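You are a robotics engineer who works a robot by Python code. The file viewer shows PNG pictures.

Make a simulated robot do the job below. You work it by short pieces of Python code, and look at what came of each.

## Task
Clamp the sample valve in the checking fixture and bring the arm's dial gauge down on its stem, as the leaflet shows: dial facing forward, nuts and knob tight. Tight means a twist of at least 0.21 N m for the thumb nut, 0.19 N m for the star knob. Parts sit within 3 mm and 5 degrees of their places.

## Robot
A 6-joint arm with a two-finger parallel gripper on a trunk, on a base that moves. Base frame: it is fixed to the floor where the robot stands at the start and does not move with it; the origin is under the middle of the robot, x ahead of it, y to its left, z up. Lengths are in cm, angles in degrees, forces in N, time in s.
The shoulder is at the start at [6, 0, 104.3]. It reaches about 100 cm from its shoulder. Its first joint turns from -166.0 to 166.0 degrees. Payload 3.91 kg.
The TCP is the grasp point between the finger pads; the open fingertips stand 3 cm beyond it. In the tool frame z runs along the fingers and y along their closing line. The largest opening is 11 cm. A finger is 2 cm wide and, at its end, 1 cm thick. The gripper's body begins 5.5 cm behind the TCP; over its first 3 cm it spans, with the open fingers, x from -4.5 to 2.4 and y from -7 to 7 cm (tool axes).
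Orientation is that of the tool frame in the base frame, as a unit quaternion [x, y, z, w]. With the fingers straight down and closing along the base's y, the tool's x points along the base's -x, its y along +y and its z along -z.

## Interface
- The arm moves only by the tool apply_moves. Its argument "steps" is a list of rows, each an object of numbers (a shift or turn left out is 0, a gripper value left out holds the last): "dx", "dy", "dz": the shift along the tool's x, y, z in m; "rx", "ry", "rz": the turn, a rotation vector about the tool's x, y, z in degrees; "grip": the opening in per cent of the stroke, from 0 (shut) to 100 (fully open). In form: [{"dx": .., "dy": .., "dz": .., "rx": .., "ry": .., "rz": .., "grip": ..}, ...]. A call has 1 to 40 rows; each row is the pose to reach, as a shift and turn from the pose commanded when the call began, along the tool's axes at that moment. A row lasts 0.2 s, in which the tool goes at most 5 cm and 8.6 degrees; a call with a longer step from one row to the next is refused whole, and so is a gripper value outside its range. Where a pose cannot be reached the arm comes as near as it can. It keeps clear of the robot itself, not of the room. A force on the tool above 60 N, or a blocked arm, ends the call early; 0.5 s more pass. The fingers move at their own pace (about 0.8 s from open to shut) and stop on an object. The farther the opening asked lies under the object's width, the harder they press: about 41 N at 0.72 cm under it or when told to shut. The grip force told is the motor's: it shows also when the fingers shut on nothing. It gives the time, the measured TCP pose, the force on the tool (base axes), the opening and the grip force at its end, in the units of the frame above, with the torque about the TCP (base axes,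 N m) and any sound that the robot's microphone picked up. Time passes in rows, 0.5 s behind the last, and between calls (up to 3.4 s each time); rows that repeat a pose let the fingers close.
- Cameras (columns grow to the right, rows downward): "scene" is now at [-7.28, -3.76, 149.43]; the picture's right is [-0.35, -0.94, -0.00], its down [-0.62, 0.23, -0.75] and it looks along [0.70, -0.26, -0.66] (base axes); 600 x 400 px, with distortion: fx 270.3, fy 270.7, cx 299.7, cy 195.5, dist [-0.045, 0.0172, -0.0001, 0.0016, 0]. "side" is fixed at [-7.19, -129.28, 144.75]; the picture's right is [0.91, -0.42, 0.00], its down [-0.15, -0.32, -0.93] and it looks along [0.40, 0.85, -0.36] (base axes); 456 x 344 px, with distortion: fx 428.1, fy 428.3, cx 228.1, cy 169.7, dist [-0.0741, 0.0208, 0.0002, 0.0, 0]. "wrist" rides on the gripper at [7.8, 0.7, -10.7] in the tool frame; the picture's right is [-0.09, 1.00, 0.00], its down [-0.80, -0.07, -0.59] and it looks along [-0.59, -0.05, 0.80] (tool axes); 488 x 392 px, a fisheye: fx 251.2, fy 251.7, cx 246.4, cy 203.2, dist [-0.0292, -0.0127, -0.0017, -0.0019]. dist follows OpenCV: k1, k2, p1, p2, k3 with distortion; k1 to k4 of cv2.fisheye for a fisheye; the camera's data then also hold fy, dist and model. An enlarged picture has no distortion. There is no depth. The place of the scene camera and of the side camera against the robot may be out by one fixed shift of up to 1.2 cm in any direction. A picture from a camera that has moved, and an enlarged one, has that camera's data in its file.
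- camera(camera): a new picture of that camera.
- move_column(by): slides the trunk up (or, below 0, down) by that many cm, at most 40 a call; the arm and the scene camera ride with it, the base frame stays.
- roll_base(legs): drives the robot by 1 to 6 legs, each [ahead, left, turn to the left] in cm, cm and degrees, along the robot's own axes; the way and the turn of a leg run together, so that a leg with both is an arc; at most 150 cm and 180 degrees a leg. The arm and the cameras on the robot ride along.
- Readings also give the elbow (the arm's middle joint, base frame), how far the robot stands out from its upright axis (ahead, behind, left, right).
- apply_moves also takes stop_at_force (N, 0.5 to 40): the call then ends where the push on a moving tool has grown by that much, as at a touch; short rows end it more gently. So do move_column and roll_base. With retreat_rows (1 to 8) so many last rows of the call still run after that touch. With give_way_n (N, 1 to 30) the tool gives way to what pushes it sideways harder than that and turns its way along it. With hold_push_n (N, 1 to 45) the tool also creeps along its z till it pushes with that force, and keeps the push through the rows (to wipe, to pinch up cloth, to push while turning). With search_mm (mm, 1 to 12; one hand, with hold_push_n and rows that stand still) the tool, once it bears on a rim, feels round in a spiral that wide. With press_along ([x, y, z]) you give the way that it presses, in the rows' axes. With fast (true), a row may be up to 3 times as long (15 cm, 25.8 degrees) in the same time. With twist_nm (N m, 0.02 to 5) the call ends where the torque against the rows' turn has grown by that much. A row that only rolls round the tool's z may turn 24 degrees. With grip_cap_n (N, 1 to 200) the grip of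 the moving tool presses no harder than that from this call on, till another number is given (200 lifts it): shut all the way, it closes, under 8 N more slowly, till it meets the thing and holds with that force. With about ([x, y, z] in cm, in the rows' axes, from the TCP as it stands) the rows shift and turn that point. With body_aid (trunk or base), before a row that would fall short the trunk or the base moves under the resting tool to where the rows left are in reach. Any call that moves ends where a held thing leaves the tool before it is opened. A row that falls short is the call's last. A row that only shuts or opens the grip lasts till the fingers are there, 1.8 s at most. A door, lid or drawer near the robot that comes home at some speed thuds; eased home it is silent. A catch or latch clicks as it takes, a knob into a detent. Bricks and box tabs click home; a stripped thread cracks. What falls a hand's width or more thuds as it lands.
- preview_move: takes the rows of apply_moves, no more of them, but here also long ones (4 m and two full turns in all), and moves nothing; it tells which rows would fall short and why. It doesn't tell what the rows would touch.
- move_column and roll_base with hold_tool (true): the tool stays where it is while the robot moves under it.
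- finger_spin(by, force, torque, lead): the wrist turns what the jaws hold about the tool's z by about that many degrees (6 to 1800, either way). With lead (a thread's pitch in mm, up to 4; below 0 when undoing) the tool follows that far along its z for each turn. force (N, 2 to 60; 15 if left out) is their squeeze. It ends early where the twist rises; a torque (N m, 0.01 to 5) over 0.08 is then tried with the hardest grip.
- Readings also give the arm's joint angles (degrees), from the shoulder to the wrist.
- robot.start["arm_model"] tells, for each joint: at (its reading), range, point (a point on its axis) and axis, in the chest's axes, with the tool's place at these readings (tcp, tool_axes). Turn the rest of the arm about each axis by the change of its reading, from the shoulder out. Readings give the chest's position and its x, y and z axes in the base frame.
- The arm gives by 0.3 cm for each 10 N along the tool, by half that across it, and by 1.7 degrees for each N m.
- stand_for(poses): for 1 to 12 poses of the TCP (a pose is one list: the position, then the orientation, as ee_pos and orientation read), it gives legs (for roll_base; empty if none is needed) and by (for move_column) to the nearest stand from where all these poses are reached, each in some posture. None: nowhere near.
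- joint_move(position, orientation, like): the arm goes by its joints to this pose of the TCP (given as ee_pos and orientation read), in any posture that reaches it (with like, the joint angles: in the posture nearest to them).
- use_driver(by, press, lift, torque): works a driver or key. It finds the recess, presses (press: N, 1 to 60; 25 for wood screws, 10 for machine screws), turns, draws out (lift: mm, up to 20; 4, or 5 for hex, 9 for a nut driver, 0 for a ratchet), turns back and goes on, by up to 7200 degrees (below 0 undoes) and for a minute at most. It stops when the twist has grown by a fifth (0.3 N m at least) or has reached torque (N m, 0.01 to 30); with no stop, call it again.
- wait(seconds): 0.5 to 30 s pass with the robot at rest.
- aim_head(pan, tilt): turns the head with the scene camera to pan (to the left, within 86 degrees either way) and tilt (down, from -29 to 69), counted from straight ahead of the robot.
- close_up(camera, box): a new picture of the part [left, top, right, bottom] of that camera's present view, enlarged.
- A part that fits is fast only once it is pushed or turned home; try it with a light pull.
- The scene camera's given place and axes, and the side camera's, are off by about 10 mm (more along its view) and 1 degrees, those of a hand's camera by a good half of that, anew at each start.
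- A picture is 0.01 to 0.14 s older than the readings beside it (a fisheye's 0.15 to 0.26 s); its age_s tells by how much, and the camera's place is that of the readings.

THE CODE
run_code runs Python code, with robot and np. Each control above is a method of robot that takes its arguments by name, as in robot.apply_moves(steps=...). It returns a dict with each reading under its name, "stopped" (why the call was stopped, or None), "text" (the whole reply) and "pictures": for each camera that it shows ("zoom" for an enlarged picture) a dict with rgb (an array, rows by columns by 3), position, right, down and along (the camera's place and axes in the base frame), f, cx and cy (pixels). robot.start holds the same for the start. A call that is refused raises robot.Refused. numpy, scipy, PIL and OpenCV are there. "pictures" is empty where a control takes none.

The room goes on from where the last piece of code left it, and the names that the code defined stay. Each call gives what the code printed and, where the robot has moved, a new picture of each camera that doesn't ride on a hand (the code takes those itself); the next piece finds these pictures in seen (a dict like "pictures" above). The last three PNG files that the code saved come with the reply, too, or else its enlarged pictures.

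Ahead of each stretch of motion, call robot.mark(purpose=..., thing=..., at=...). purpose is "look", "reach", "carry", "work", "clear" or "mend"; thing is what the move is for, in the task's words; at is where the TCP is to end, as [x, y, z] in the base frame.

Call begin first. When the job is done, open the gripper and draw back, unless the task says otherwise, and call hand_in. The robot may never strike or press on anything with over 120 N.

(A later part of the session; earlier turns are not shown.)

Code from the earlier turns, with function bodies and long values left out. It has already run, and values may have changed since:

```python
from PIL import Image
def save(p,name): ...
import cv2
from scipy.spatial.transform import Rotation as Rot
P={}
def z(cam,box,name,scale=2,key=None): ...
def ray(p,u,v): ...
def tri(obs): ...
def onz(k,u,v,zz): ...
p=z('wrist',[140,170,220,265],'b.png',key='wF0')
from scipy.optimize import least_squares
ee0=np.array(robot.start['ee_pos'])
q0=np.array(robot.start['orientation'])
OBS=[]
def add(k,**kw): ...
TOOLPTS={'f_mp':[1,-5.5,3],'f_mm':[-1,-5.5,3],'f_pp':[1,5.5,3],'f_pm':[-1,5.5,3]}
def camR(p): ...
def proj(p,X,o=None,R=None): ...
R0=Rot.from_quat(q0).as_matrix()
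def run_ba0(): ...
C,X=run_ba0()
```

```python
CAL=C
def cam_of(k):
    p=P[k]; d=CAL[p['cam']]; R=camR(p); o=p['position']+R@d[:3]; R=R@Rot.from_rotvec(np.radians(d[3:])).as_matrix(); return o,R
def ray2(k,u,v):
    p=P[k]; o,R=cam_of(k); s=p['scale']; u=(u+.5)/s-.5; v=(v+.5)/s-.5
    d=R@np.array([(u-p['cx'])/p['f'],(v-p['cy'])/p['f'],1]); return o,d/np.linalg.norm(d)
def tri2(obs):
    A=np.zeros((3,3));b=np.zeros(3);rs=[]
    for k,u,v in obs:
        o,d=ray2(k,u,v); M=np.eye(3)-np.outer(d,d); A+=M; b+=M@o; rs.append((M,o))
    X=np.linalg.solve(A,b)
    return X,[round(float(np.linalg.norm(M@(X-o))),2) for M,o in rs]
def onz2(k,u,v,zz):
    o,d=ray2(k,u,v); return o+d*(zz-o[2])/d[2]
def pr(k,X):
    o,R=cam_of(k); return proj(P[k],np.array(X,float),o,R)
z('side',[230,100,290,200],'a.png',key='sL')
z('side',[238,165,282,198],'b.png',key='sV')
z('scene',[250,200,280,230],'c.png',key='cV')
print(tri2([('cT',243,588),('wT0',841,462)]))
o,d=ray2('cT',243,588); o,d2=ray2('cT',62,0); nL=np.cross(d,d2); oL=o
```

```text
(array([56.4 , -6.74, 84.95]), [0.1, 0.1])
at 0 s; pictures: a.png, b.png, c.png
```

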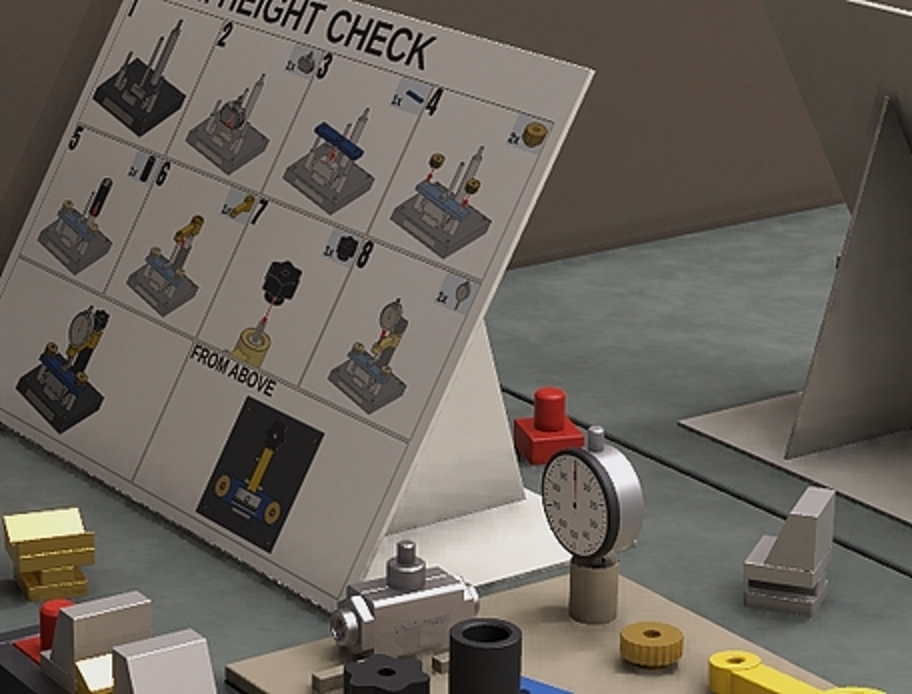

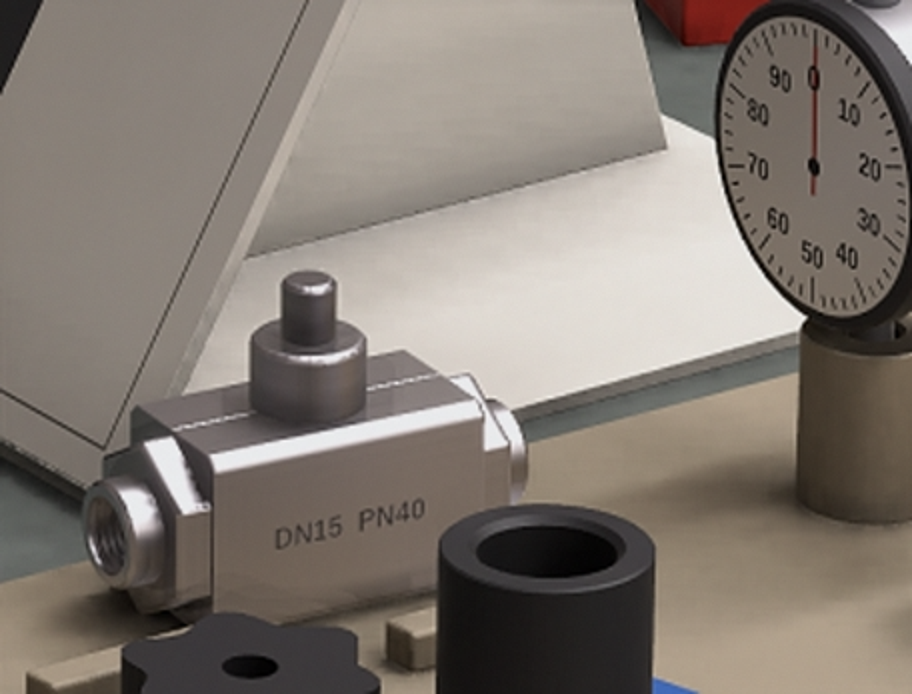

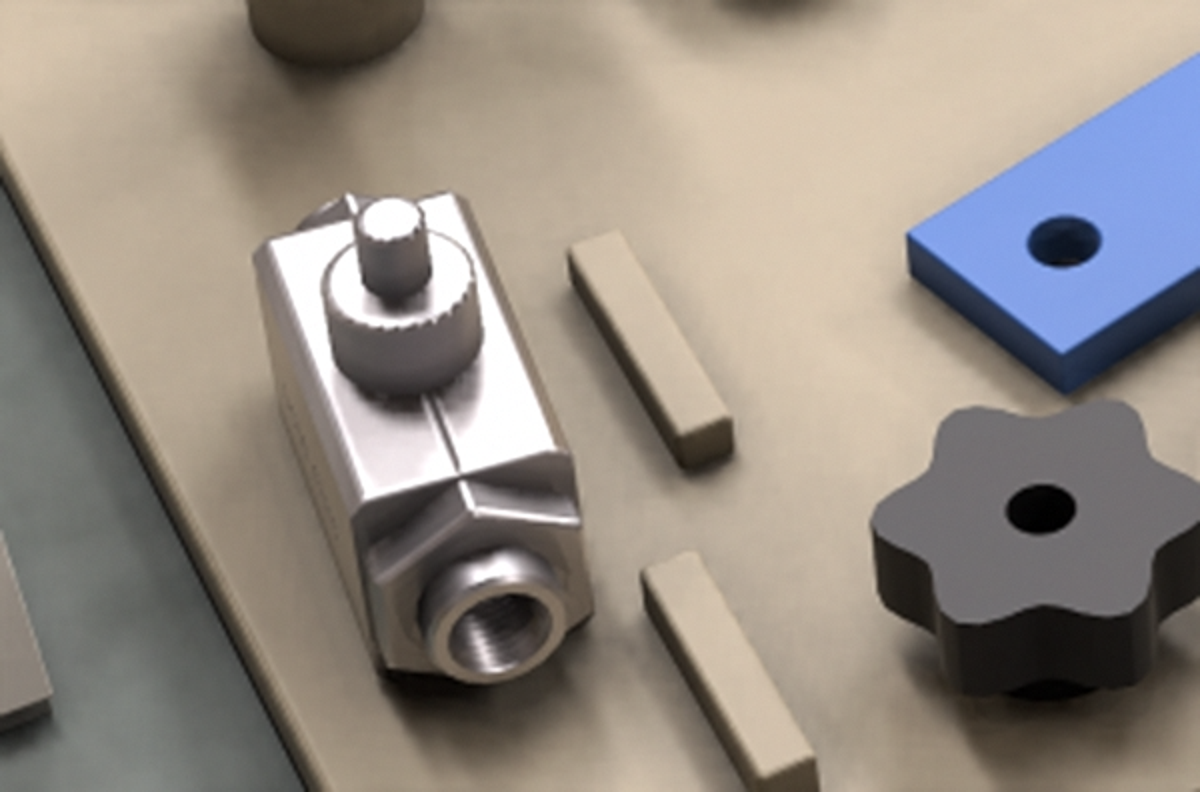

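```python
o,d=ray2('sL',594,70); t=((oL-o)@nL)/(d@nL); print('leaflet top right',o+t*d)
print('valve top corners')
a=tri2([('sV',212,455),('cV',563,449)]);print(a)
b=tri2([('sV',473,400),('cV',450,193)]);print(b)
c=tri2([('sV',143,405),('cV',363,500)]);print(c)
d_=tri2([('sV',405,350),('cV',268,240)]);print(d_)
print('stem',tri2([('sV',309,279),('cV',391,216)]), 'bonnet',tri2([('sV',309,340),('cV',399,277)]))
print(np.degrees(np.arctan2(*(b[0]-a[0])[1::-1])),np.degrees(np.arctan2(*(d_[0]-c[0])[1::-1])))
FC=(X['studL']+X['studR'])/2; FC[2]=86.7; e=X['studL']-X['studR']; FY=np.degrees(np.arctan2(-e[0],e[1])); print(FC,FY)
def Rz(a): return Rot.from_euler('z',a,degrees=True).as_matrix()
def loc(Xw): return Rz(-FY)@(np.array(Xw)-FC)
for n in ['pin','col','colsh','studL','shL','FL','FR','BL','BR']: print(n,loc(X[n]))
z('side',[266,246,312,282],'a.png',key='sN')
z('scene',[381,196,409,221],'b.png',key='cN')
z('wrist',[155,195,190,225],'c.png',key='wN0')
```

```text
leaflet top right [ 70.88  -5.02 111.44]
valve top corners
(array([ 54.36, -13.32,  89.08]), [0.02, 0.02])
(array([ 59.27, -13.1 ,  89.06]), [0.02, 0.02])
(array([ 54.42, -10.83,  89.01]), [0.0, 0.0])
(array([ 59.3 , -10.75,  89.04]), [0.0, 0.0])
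stem (array([ 56.81, -12.01,  91.22]), [0.01, 0.01]) bonnet (array([ 56.84, -11.99,  90.15]), [0.02, 0.02])
2.549784803530275 1.022441573843273
[ 43.3  -54.66  86.7 ] 6.776029578183913
pin [5.   1.3  8.33]
col [ 8.44 -0.04 10.64]
colsh [ 8.44 -0.04  8.87]
studL [0.   5.6  5.86]
shL [0.   5.61 3.26]
FL [-3.28  7.21  0.32]
FR [-3.31 -7.22  0.32]
BL [10.34  7.17  0.32]
BR [10.28 -7.22  0.32]
at 0 s; pictures: a.png, b.png, c.png
```

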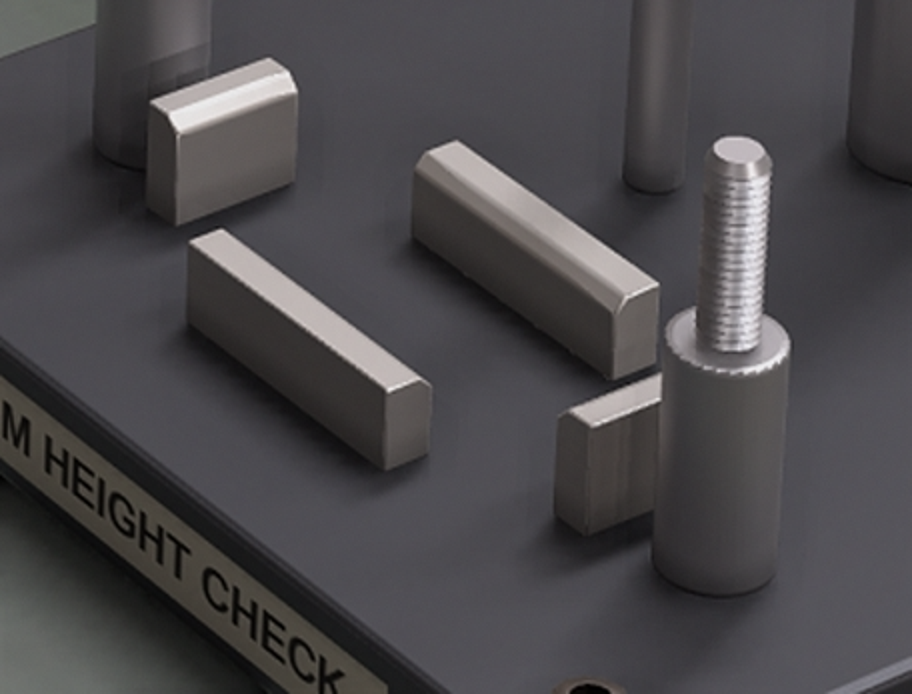

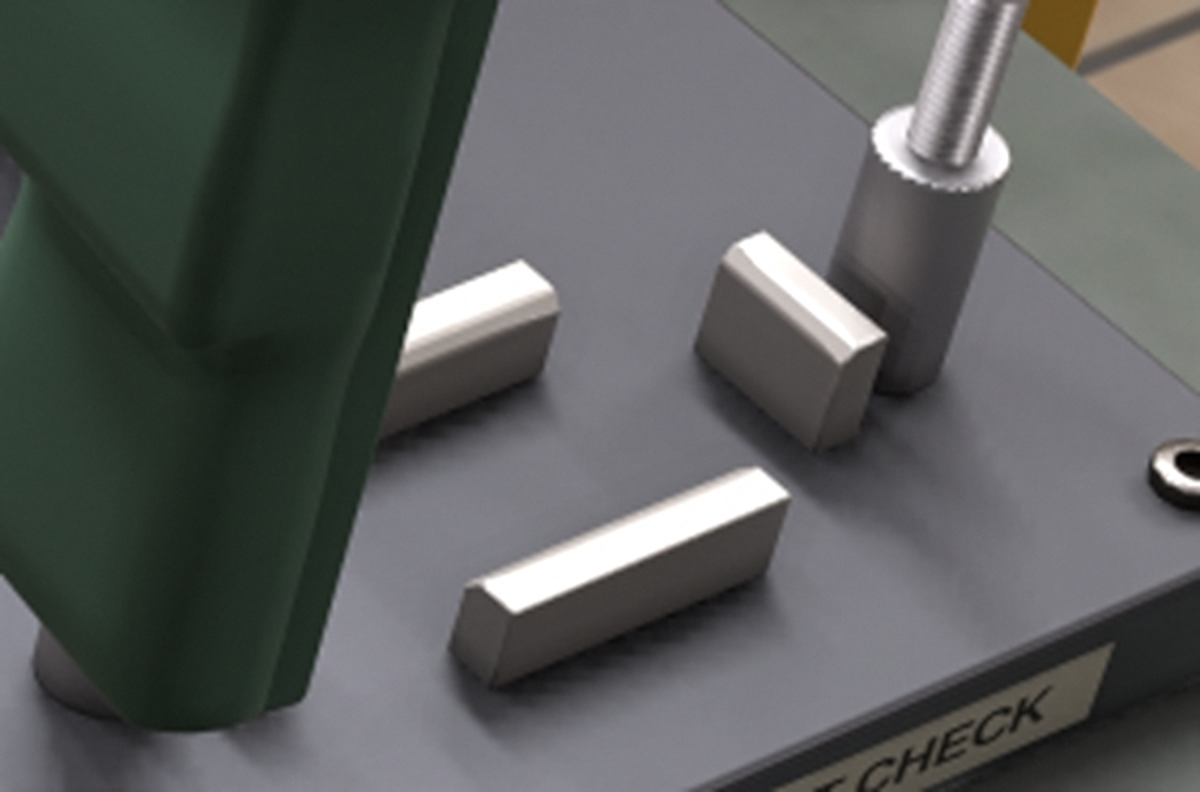

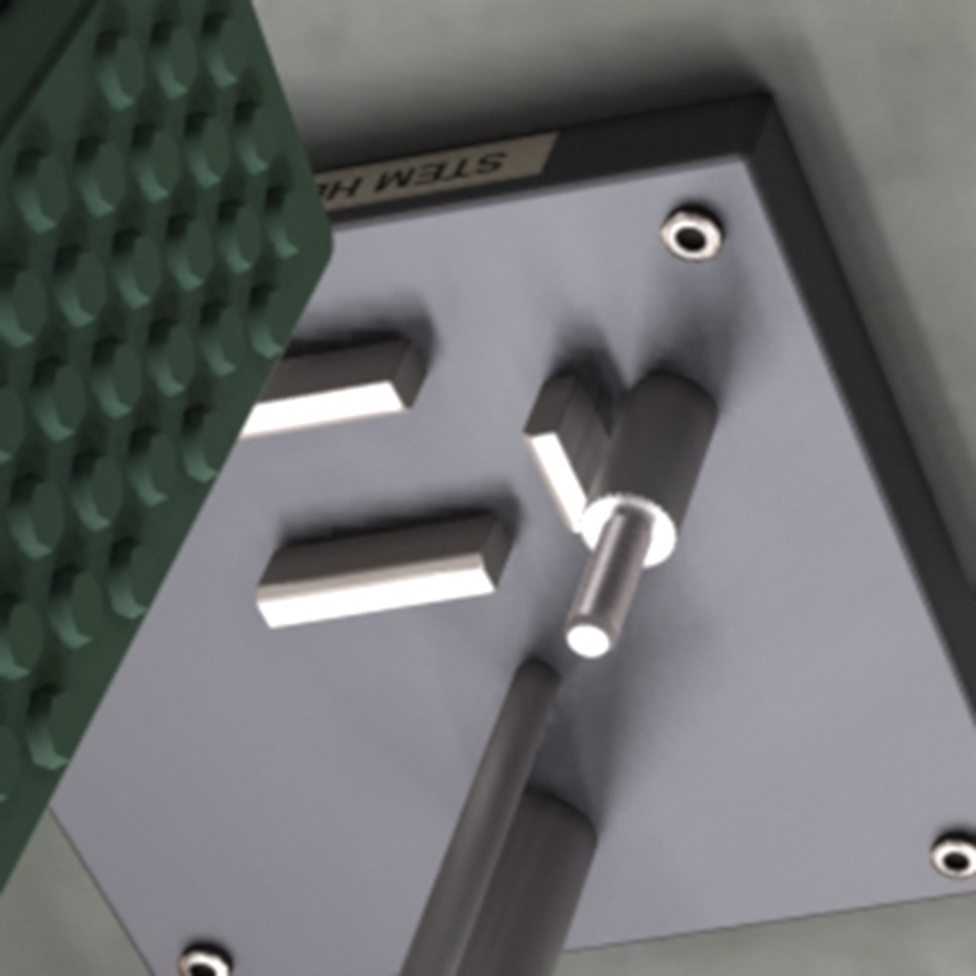

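```python
for n,(u,v) in dict(frontOutR=(386,470),frontInR=(428,452),backInR=(613,379),backInL=(413,238),endL_in_f=(177,224),endL_in_b=(295,181),endR_in_f=(555,514),endR_out=(585,535)).items():
    print(n,loc(onz2('sN',u,v,86.7)))
print(loc(tri2([('sN',386,391),('cN',790,496)])[0]),loc(tri2([('sN',568,410),('cN',866,330)])[0]),loc(tri2([('sN',588,427),('cN',886,337)])[0]))
print('valve ends',tri2([('sV',107,538),('cV',494,630)]))
RD=np.diag([-1.,1,-1])
def Ry_(yaw): return Rz(yaw)@RD
ST={'r':robot.start}
def cur():
    r=ST['r']; return np.array(r['ee_pos'],float),Rot.from_quat(r['orientation']).as_matrix()
def yaw_of(R): 
    M=R@RD; return np.degrees(np.arctan2(M[1,0],M[0,0]))
def rows_for(poses,p0=None,R0_=None,grips=None):
    if p0 is None: p0,R0_=cur()
    rows=[]
    for i,(p,R) in enumerate(poses):
        d=R0_.T@(np.array(p)-p0)/100; rv=np.degrees(Rot.from_matrix(R0_.T@R).as_rotvec())
        row=dict(dx=d[0],dy=d[1],dz=d[2],rx=rv[0],ry=rv[1],rz=rv[2])
        if grips is not None and grips[i] is not None: row['grip']=grips[i]
        rows.append({k:round(float(v),5) for k,v in row.items()})
    return rows
print(robot.preview_move(steps=rows_for([((56.8,-12,100),Ry_(2)),((56.8,-12,90.3),Ry_(2)),((56.8,-14,104),Ry_(2)),((43.3,-54.7,104),Ry_(-83)),((43.3,-54.7,91),Ry_(-83))]))['text'])
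```

```text
frontOutR [-2.05 -1.86  0.  ]
frontInR [-1.36 -1.84  0.  ]
backInR [ 1.61 -1.86  0.  ]
backInL [1.56 2.02 0.  ]
endL_in_f [-0.8   3.94  0.  ]
endL_in_b [1.13 3.92 0.  ]
endR_in_f [-0.9  -3.71  0.  ]
endR_out [-0.88 -4.25 -0.  ]
[-2.2  -1.99  1.28] [-1.02 -4.07  1.81] [-1.03 -4.37  1.68]
valve ends (array([ 53.21, -12.  ,  87.4 ]), [0.05, 0.05])
every row is in reach
at 0 s; pictures: scene, side
```

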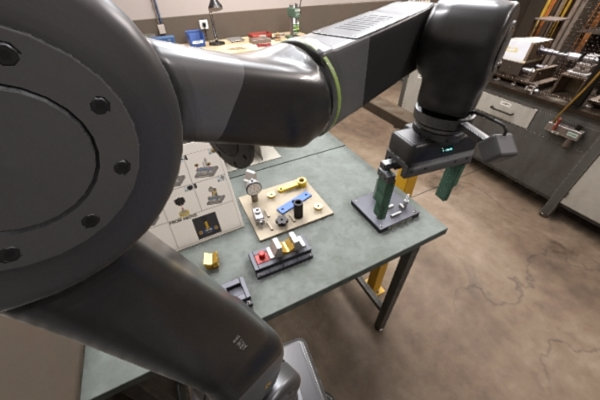

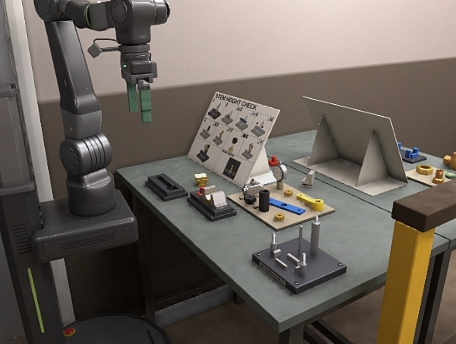

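```python
from scipy.spatial.transform import Slerp
LOG=[]
def show(r):
    R=Rot.from_quat(r['orientation']).as_matrix()
    print('t',r['time_s'],'pos',r['ee_pos'],'yaw %.2f'%yaw_of(R),'tilt',np.degrees(R[:2,2]),'F',r['contact_force'],'T',r['wrist_torque'],'w',r['grip_width'],'ff',r['finger_force'],'J',r['joint angles'],'stop',r['stopped'])
    extra=[l for l in r['text'].split('\n') if not any(l.startswith(s) for s in ['time_s','ee_pos','orientation','contact_force','wrist_torque','grip_width','finger_force','joint angles','elbow','trunk travel','robot x','stands out','chest','head pan'])]
    if extra: print('   ',extra)
def do(fn,**kw):
    r=getattr(robot,fn)(**kw); ST['r']=r; LOG.append((fn,kw,{k:v for k,v in r.items() if k!='pictures'})); show(r); return r
def path(wps,vmax=4.2,wmax=8.0,blend=4.0,acc=1.6,p0=None,R0_=None):
    # wps: list of (pos, R); corners are rounded; returns poses, one per row
    if p0 is None: p0,R0_=cur()
    pts=[np.array(p0,float)]+[np.array(w[0],float) for w in wps]; Rs=[R0_]+[w[1] if np.ndim(w[1])==2 else Ry_(w[1]) for w in wps]
    ang=[np.degrees(Rot.from_matrix(Rs[i].T@Rs[i+1]).magnitude()) for i in range(len(wps))]
    L=[max(np.linalg.norm(pts[i+1]-pts[i]),ang[i]*vmax/wmax,1e-4) for i in range(len(wps))]
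    S=np.concatenate([[0],np.cumsum(L)]); sl=Slerp(S,Rot.from_matrix(np.array(Rs)))
    def lin(s): return np.array([np.interp(s,S,[p[k] for p in pts]) for k in range(3)])
    def pos(s):
        for i in range(1,len(pts)-1):
            b=min(blend,L[i-1]*.5,L[i]*.5)
            if abs(s-S[i])<b:
                t=(s-S[i]+b)/(2*b); return (1-t)**2*lin(S[i]-b)+2*t*(1-t)*pts[i]+t*t*lin(S[i]+b)
        return lin(s)
    n=1
    while True:
        v=np.array([min(vmax,acc*(i+.7),acc*(n-i-.5)) for i in range(n)])
        if v.sum()>=S[-1]: break
        n+=1
    ss=np.minimum(np.cumsum(v)/v.sum()*S[-1],S[-1])
    return [(pos(s),sl(s).as_matrix()) for s in ss]
def go(wps,grip=None,grip_from=0,pk={},**kw):
    poses=path(wps,**pk); g=None
    if grip is not None: g=[grip/11*100 if i>=int(grip_from*len(poses)) else None for i in range(len(poses))]
    return do('apply_moves',steps=rows_for(poses,grips=g),**kw)
VIEWS={'w0':(ee0,R0)}
def wz(box,name,key,view):
    p=z('wrist',box,name,key=key); p['view']=view; VIEWS[view]=cur(); return p
def wfull(name='a.png'):
    p=robot.camera(camera='wrist')['pictures']['wrist']; Image.fromarray(p['rgb']).resize((976,784),Image.BICUBIC).save(name)
    pe,Re=cur(); print('cam in tool',Re.T@(p['position']-pe)); return p
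robot.mark(purpose='reach',thing='sample valve',at=[56.8,-12.0,90.4])
r=go([((54,-15,106),1.8),((56.8,-12.0,99),1.8)],grip=5.0)
pw=wfull()
```

```text
t 4.2 pos [57.0, -11.87, 98.8] yaw 1.95 tilt [ 0.   -0.23] F [-0.1, -1.0, 0.1] T [0.01, 0.02, -0.01] w 4.99 ff 0.0 J [5.9, 38.2, 0.0, 80.7, -0.3, 61.1, -7.7] stop None
    ["joints allow a turn about the tool's z of: [180.0, -160.0]"]
cam in tool [  7.74   0.74 -10.78]
at 4 s; pictures: scene, side, a.png
```

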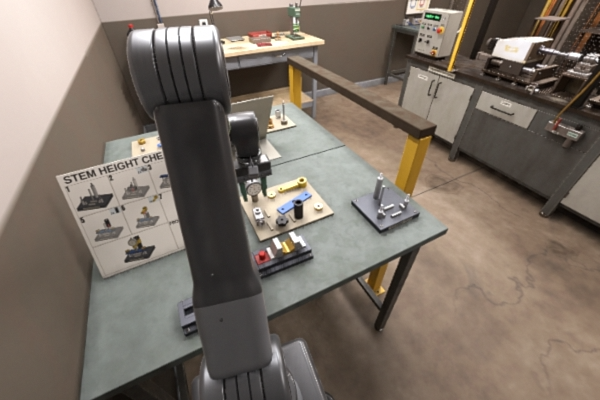

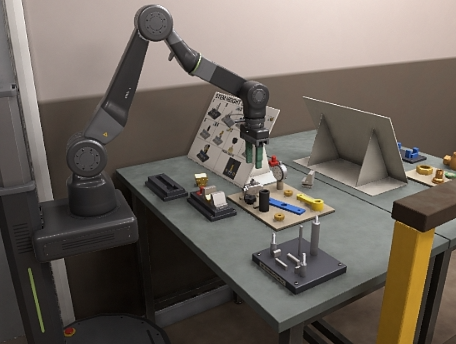

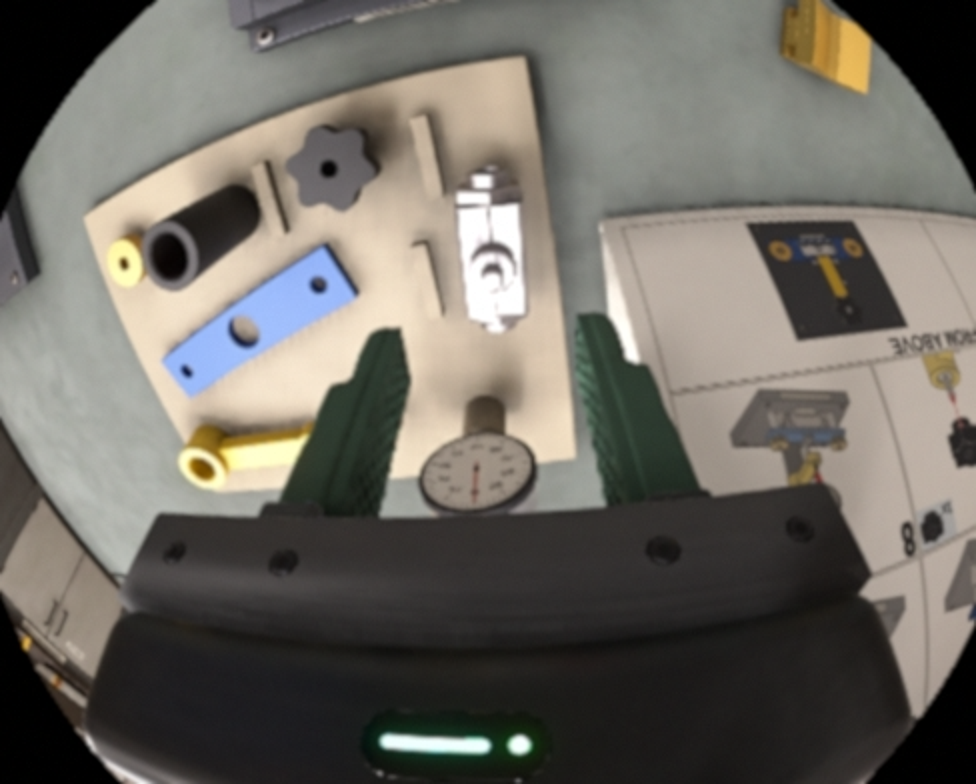

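```python
print(ST['r']['text'])
wz([180,70,320,210],'a.png','w1V','w1')
wz([70,50,200,205],'b.png','w1B','w1')
wz([30,80,160,260],'c.png','w1S','w1')
```

```text
time_s: 4.2
ee_pos: [57.0, -11.87, 98.8]
orientation: [-0.017, 1.0, -0.002, 0.0]
contact_force: [-0.1, -1.0, 0.1]
wrist_torque: [0.01, 0.02, -0.01]
grip_width: 4.99
finger_force: 0.0
joint angles: [5.9, 38.2, 0.0, 80.7, -0.3, 61.1, -7.7]
elbow: [28.46, -2.11, 141.01]
joints allow a turn about the tool's z of: [180.0, -160.0]
trunk travel left (down, up): [-45.8, 8.2]
robot x, y, heading: [-0.01, -0.08, 0.2]
stands out: [62.3, 28.0, 28.0, 28.0]
chest position: [0.05, -0.04, 104.33]
chest axes: [[1.0, 0.0, -0.0012], [0.0, 1.0, 0.0003], [0.0012, -0.0003, 1.0]]
head pan, tilt: [-20.6, 41.4]
at 4 s; pictures: a.png, b.png, c.png
```

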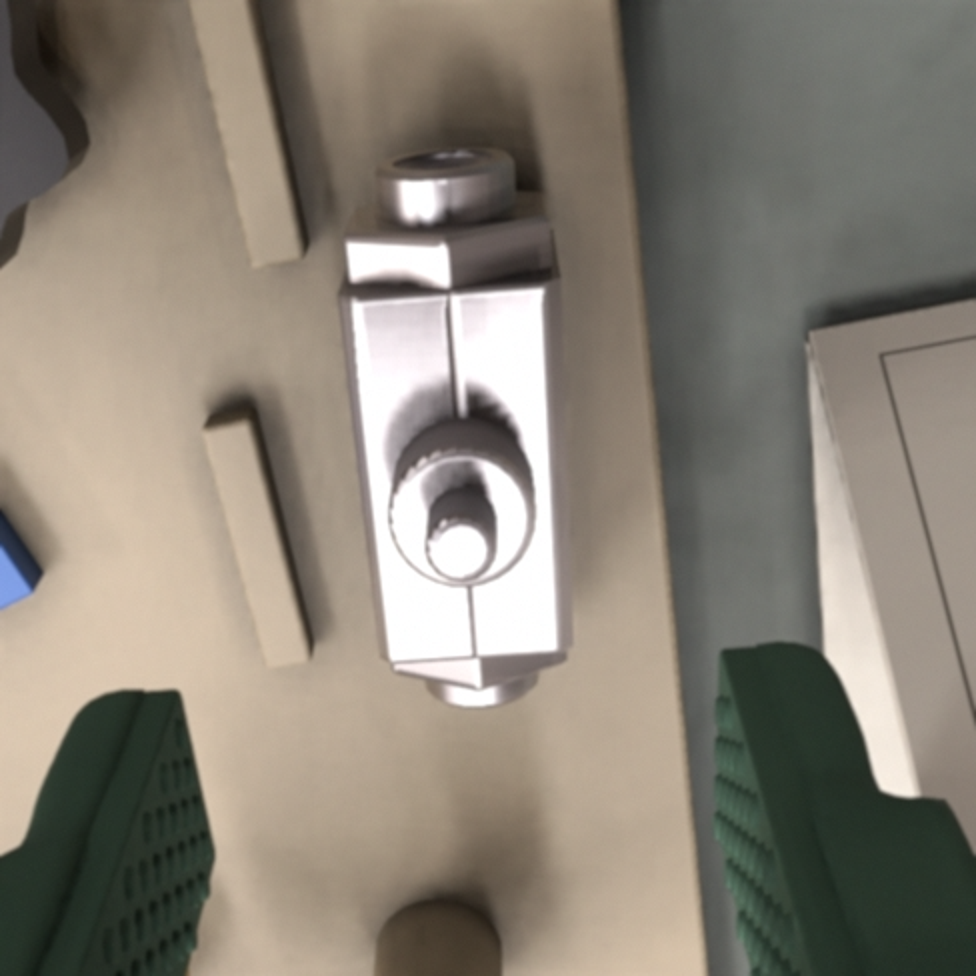

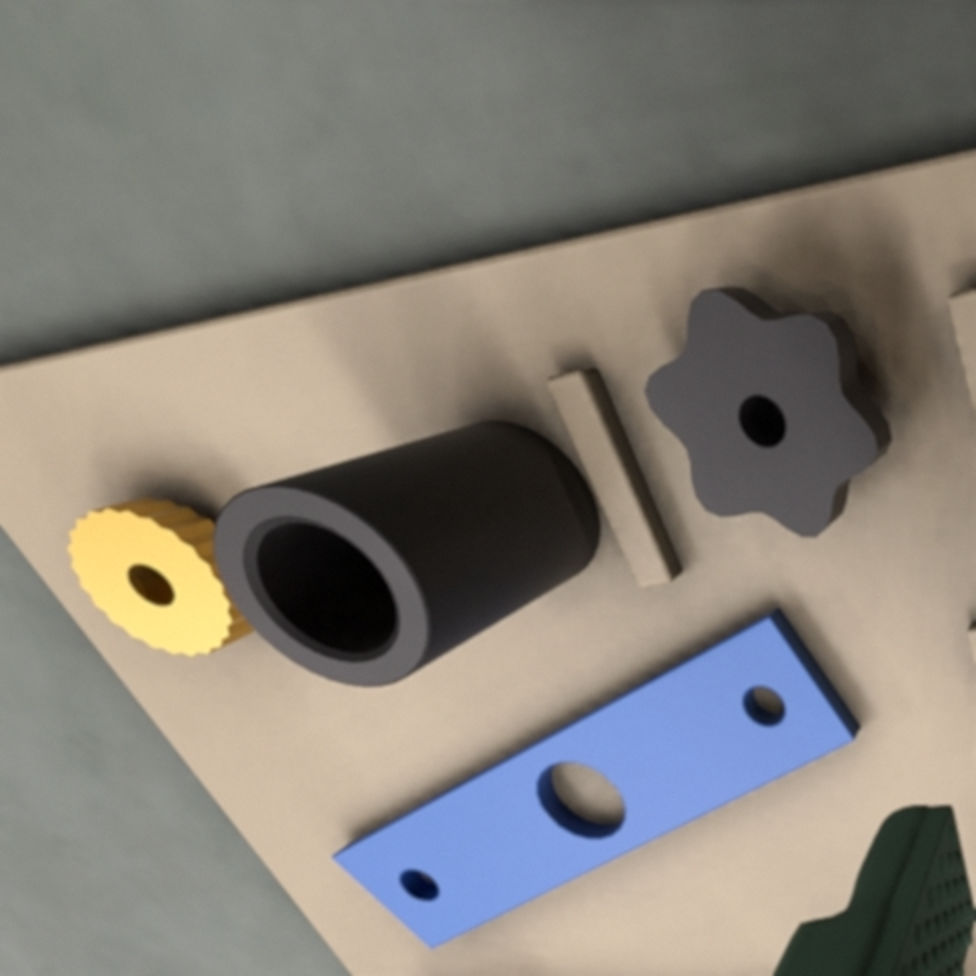

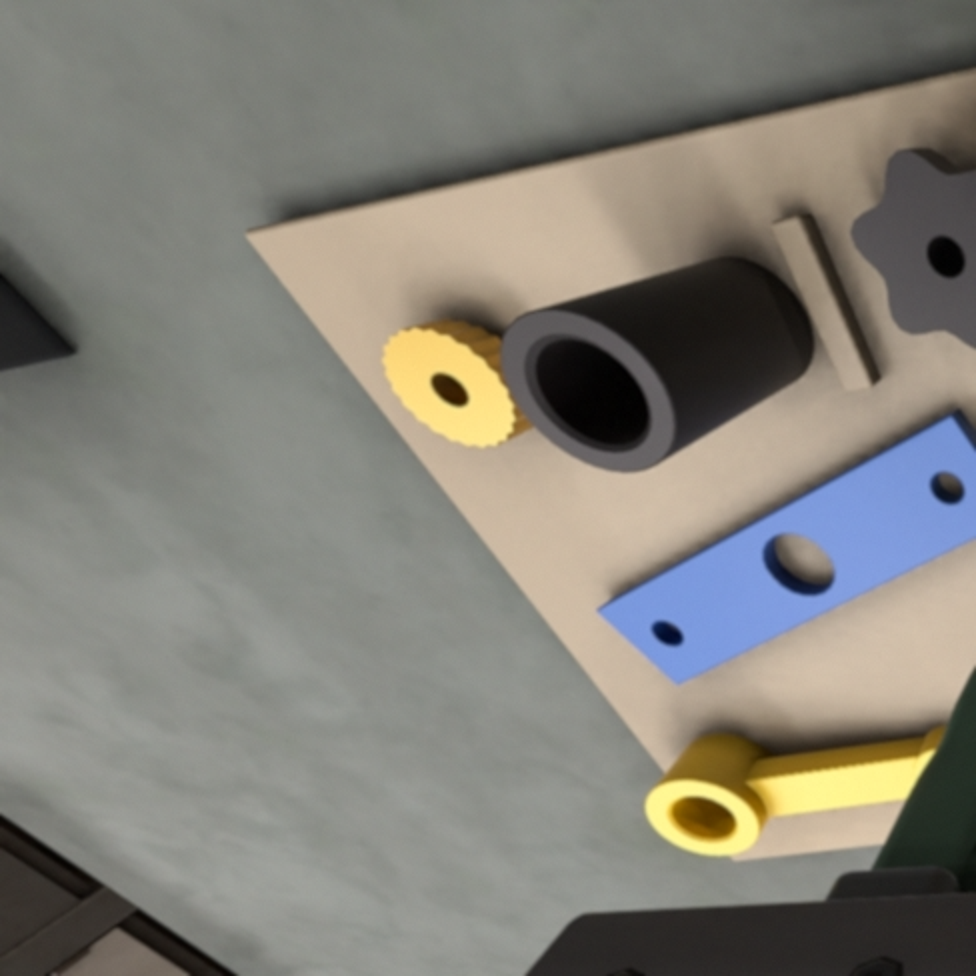

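```python
wz([190,15,310,135],'a.png','w1C','w1')
p=z('scene',[345,165,430,240],'b.png',key='cF1'); p['view']='scene1'; print(p['position'],p['along'],P['cF']['position'],P['cF']['along'])
p=z('side',[228,125,292,195],'c.png',key='sG1'); p['view']='side'; print(p['position'],p['along'])
```

```text
[ -7.05  -3.72 149.45] [ 0.7  -0.26 -0.66] [ -7.28  -3.76 149.43] [ 0.7  -0.26 -0.66]
[  -7.19 -129.28  144.75] [ 0.4   0.85 -0.36]
at 4 s; pictures: a.png, b.png, c.png
```

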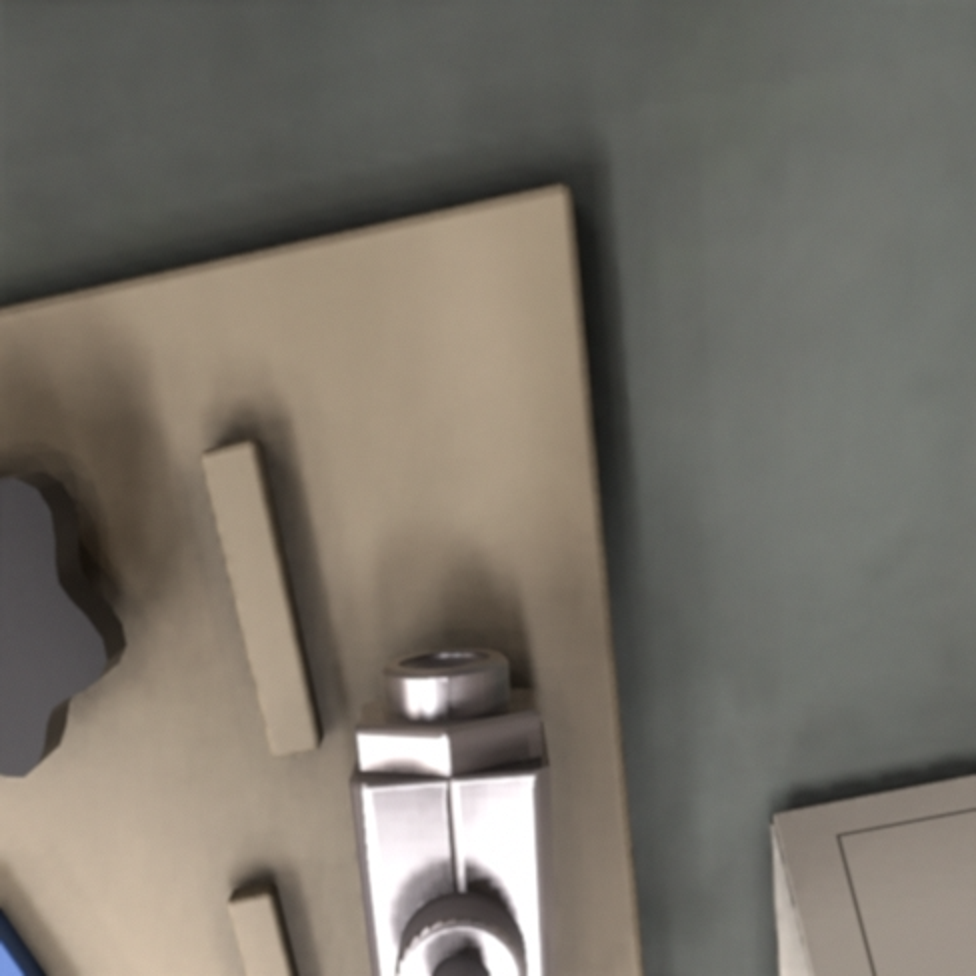

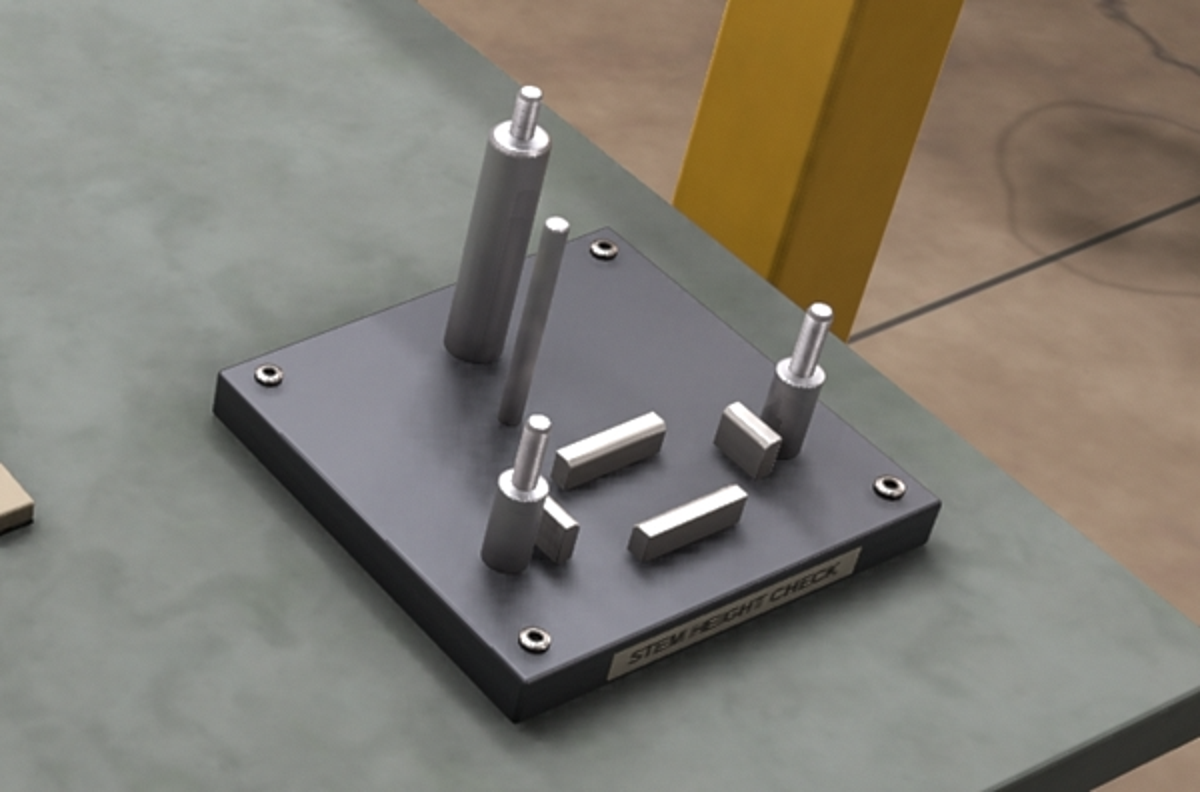

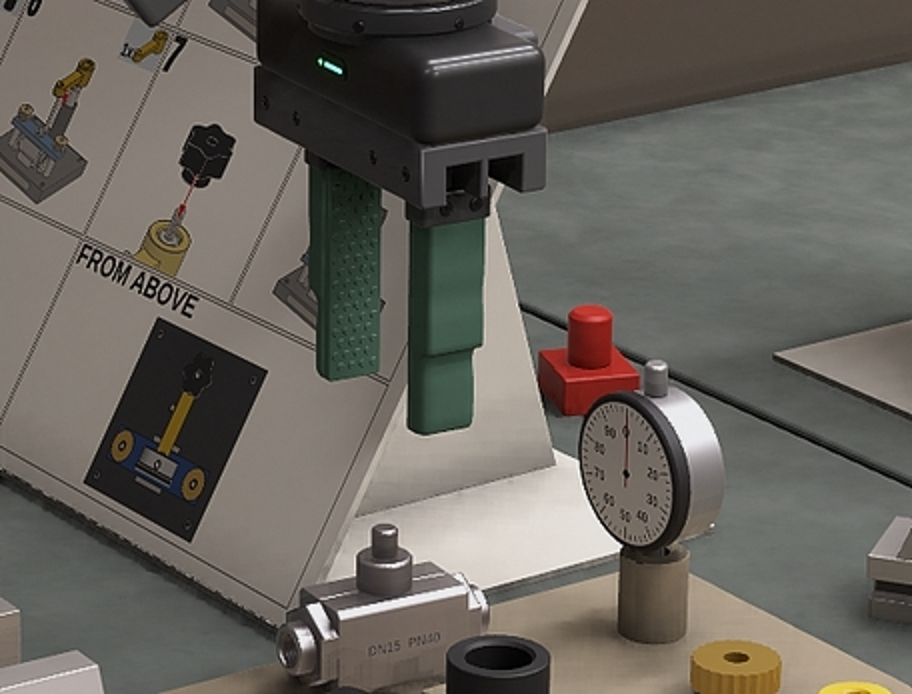

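```python
for k in P:
    if P[k]['cam']=='side': P[k]['view']='side'; P[k].setdefault('tv','w0')
    if P[k]['cam']=='scene': P[k].setdefault('view','scene'); P[k].setdefault('tv','w0')
    if P[k]['cam']=='wrist': P[k].setdefault('view','w0')
P['sG1']['tv']='w1'; P['cF1']['tv']='w1'
WID={'w0':11.0,'w1':5.0}
add('w1V',valve=(460,550),bonnet=(463,517),f_mp=(179,690),f_mm=(215,857),f_pp=(722,650),f_pm=(715,815),vs1=(450,291),vs2=(473,656),lf=(810,331))
add('cV',valve=(391,216),bonnet=(399,277),vs1=(460,475))
add('sV',valve=(309,279),bonnet=(309,340),vs1=(176,429),vs2=(441,375))
add('cT',lf=(243,588)); add('wT0',lf=(841,462))
add('w1B',nutA=(151,584),knob=(762,420),sleeve=(322,589),barL=(764,705),barR=(419,885),barC=(581,799))
add('w1S',nutA=(450,389),tFR=(246,232),armbig=(703,818),barR=(667,633),barL=(947,487),barC=(799,564))
add('w1C',tFL=(567,185),vs1=(451,777))
add('cF1',FL=(535,637),FR=(889,485),BL=(268,374),BR=(603,248),studL=(539,422),studR=(820,310),pin=(557,224),col=(530,93),colsh=(520,138),shL=(523,484),shR=(801,372),cFL=(523,682),cFR=(941,502),cBL=(219,372),cBR=(608,227))
add('sG1',f_pp=(331,380),f_pm=(380,373),valve=(384,529),dialtop=(656,365),nutB=(736,657))
MN_t=np.array([7.8,0.7,-10.7])
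MN_R=R0.T@camR(P['wF0'])
SAMEZ=[('FL','FR'),('FL','BL'),('FL','BR'),('cFL','cFR'),('cFL','cBL'),('cFL','cBR'),('tFL','tFR'),('tFL','tBR'),('tFL','tBL'),('nutA','nutB'),('barL','barR'),('barL','barC'),('studL','studR'),('shL','shR'),('vs1','vs2')]
SAMEXY=[('studL','shL'),('studR','shR'),('col','colsh'),('valve','bonnet')]
FS={'f_mp':(1,-1),'f_mm':(-1,-1),'f_pp':(1,1),'f_pm':(-1,1)}
SOL={'X':X}
EXTRA=[]
def rv(d): return Rot.from_rotvec(np.radians(d)).as_matrix()
def run_ba(verbose=True,thr=3.5):
    names=sorted({o[1] for o in OBS if o[1] not in FS})
    X0={}
    for n in names:
        if n in SOL['X']: X0[n]=SOL['X'][n]; continue
        ob=[(k,u,v) for k,m,u,v in OBS if m==n]
        X0[n]=tri(ob)[0] if len({P[o[0]]['view'] for o in ob})>1 else onz(*ob[0],87)
    used={P[o[0]]['view'] for o in OBS}|{P[o[0]].get('tv') for o in OBS if o[1] in FS}
    fixed=sorted({P[o[0]]['view'] for o in OBS if P[o[0]]['cam']!='wrist'}); wv=[v for v in VIEWS if v in used]
    first={}
    for k,p in P.items(): first.setdefault(p.get('view'),p)
    blocks=['mount']+fixed+wv; nb=6*len(blocks)
    x0=np.concatenate([SOL.get('B',{}).get(b,np.zeros(6)) for b in blocks]+[[1.05,0]]+[X0[n] for n in names])
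    base={v:(np.array(first[v]['position']),camR(first[v])) for v in blocks[1:] if v in first}
    def un(x):
        B={b:x[6*i:6*i+6] for i,b in enumerate(blocks)}
        mt=MN_t+B['mount'][:3]; mR=MN_R@rv(B['mount'][3:])
        T={v:(VIEWS[v][0]+B[v][:3],rv(B[v][3:])@VIEWS[v][1]) for v in wv}
        Cm={v:(T[v][0]+T[v][1]@mt,T[v][1]@mR) for v in wv}
        for v in fixed: Cm[v]=(base[v][0]+B[v][:3],rv(B[v][3:])@base[v][1])
        return B,T,Cm,x[nb:nb+2],{n:x[nb+2+3*i:nb+5+3*i] for i,n in enumerate(names)},(mt,mR)
    def res(x,vb=False):
        B,T,Cm,fg,X,M=un(x); out=[]
        for k,n,u,vv in OBS:
            p=P[k]; o,R=Cm[p['view']]
            if n in FS:
                tv=p.get('tv',p['view']); Xw=T[tv][0]+T[tv][1]@np.array([FS[n][0]*fg[0],FS[n][1]*(WID[tv]/2+fg[1]),3])
            else: Xw=X[n]
            e=proj(p,Xw,o,R)[0]-[u,vv]
            if vb and np.linalg.norm(e)>thr: print(k,n,e)
            out+=list(e/(1.5 if n in X else 3))
        out+=list(B['mount'][:3]/.5)+list(B['mount'][3:]/.5)+[(fg[0]-1)/.1,fg[1]/.05]
        for v in fixed: out+=list(B[v][:3]/1.2)+list(B[v][3:]/1)
        for v in wv:
            out+=list(B[v][:3]/.13)+list(B[v][3:]/.15)
            if v in base:
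                out+=list((T[v][0]+T[v][1]@MN_t-base[v][0])/.13)
                out+=list(np.degrees(Rot.from_matrix(T[v][1]@MN_R@base[v][1].T).as_rotvec())/.15)
        for a,b in SAMEZ:
            if a in X and b in X: out.append((X[a][2]-X[b][2])/.02)
        for a,b in SAMEXY:
            if a in X and b in X: out+=list((X[a][:2]-X[b][:2])/.02)
        for f in EXTRA: out+=list(f(B,T,X))
        return np.array(out)
    s=least_squares(res,x0,loss='soft_l1',f_scale=2.0,max_nfev=25); res(s.x,True); B,T,Cm,fg,X,M=un(s.x)
    SOL.update(B=B,T=T,Cm=Cm,X=X,M=M,fg=fg)
    cov=np.linalg.pinv(s.jac.T@s.jac); SOL['sd']=np.sqrt(np.diag(cov))[:6]
    print('cost',s.cost,'mount',B['mount'],'sd',SOL['sd'],'finger',fg)
    for v in wv[-4:]: print(v,'tcp',T[v][0],'yaw %.2f'%yaw_of(T[v][1]),'tilt',np.degrees(T[v][1][:2,2]),'d',B[v])
    if verbose:
        for n in names: print(n,X[n])
def cam_of(k): return SOL['Cm'][P[k]['view']]
run_ba()
```

```text
w1V f_pm [2.08 5.72]
cost 37.03280604598832 mount [-0.39  0.08  0.71  0.09 -0.28 -0.41] sd [0.05 0.04 0.06 0.14 0.13 0.1 ] finger [0.94 0.06]
w0 tcp [ 16.07 -31.34 124.12] yaw 0.00 tilt [-0.05 -0.01] d [ 0.04 -0.04 -0.06 -0.01  0.05  0.  ]
w1 tcp [ 57.07 -11.94  98.77] yaw 1.91 tilt [-0.01 -0.26] d [ 0.07 -0.07 -0.03 -0.03  0.02 -0.04]
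BL [ 52.72 -46.28  86.98]
BR [ 54.39 -60.57  86.98]
FL [ 39.2  -47.88  86.99]
FR [ 40.89 -62.2   86.98]
armbig [ 68.81 -31.69  88.5 ]
armsm [ 68.24 -23.25  87.22]
barC [ 60.26 -25.86  86.61]
barL [ 58.12 -20.72  86.61]
barR [ 62.48 -31.02  86.61]
bonnet [ 56.8  -11.95  90.13]
cBL [ 53.68 -44.96  86.67]
cBR [ 55.62 -61.65  86.67]
cFL [ 37.96 -46.77  86.67]
cFR [ 39.9  -63.51  86.68]
col [ 51.74 -53.66  97.31]
colsh [ 51.74 -53.66  95.53]
dialtop [ 66.59 -13.02  95.74]
knob [ 52.19 -18.66  88.04]
lf [56.09 -6.75 85.12]
nutA [ 54.64 -32.53  87.29]
nutB [ 66.35 -19.01  87.3 ]
pin [ 48.13 -52.75  95.  ]
shL [ 42.65 -49.08  89.93]
shR [ 43.97 -60.21  89.93]
sleeve [ 53.7  -24.95  92.22]
studL [ 42.65 -49.08  92.53]
studR [ 43.98 -60.21  92.53]
tBL [70.75 -7.56 85.68]
tBR [ 73.79 -34.22  85.68]
tFL [ 47.97 -10.18  85.68]
tFR [ 51.08 -36.82  85.68]
valve [ 56.79 -11.96  91.17]
vs1 [ 54.33 -11.99  89.03]
vs2 [ 59.26 -11.93  89.03]
at 4 s; pictures: none, as the robot has not moved
```

```python
X=SOL['X']
a,b,c,d_=[onz2('w1V',u,v,88.85) for u,v in [(340,292),(387,658),(560,277),(572,643)]]
print(a,b,c,d_,np.degrees(np.arctan2(*(b-a)[1::-1])),np.degrees(np.arctan2(*(d_-c)[1::-1])))
CMD={'p':SOL['T']['w1'][0].copy(),'R':Ry_(1.8)}
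def go(wps,grip=None,grip_from=0,pk={},tail=[],**kw):
    poses=path(wps,p0=CMD['p'],R0_=CMD['R'],**pk); g=[None]*len(poses)
    if grip is not None: g=[grip/11*100 if i>=int(grip_from*len(poses)) else None for i in range(len(poses))]
    for gg in tail: poses.append(poses[-1]); g.append(None if gg is None else gg/11*100)
    return run(poses,g,**kw)
def run(poses,g=None,**kw):
    r=do('apply_moves',steps=rows_for(poses,CMD['p'],CMD['R'],g),**kw)
    if r['stopped'] or 'hold_push_n' in kw or 'give_way_n' in kw: CMD['p'],CMD['R']=cur()
    else: CMD['p'],CMD['R']=np.array(poses[-1][0],float),poses[-1][1]
    return r
r=go([((56.8,-11.96,95),0.9),((56.8,-11.96,90.4),0.9)],pk=dict(vmax=2.5,acc=1.0),tail=[None,0],grip_cap_n=30)
pw=wfull()
wz([190,120,310,250],'b.png','w2V','w2')
```

```text
[ 54.31 -13.36  88.85] [ 59.34 -13.18  88.85] [ 54.27 -10.62  88.85] [ 59.22 -10.51  88.85] 2.0660656565752555 1.2361972800317356
t 7.9 pos [56.68, -12.06, 90.75] yaw 0.80 tilt [0.11 0.  ] F [-0.5, 0.2, 0.0] T [-0.04, -0.04, 0.01] w 2.79 ff 24.4 J [6.1, 45.1, 0.0, 84.5, 0.1, 50.1, -7.0] stop None
    ['mean force: [-0.24, 0.12, 0.06]', "joints allow a turn about the tool's z of: [180.0, -160.0]"]
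cam in tool [  7.77   0.68 -10.58]
at 8 s; pictures: scene, side, a.png, b.png
```

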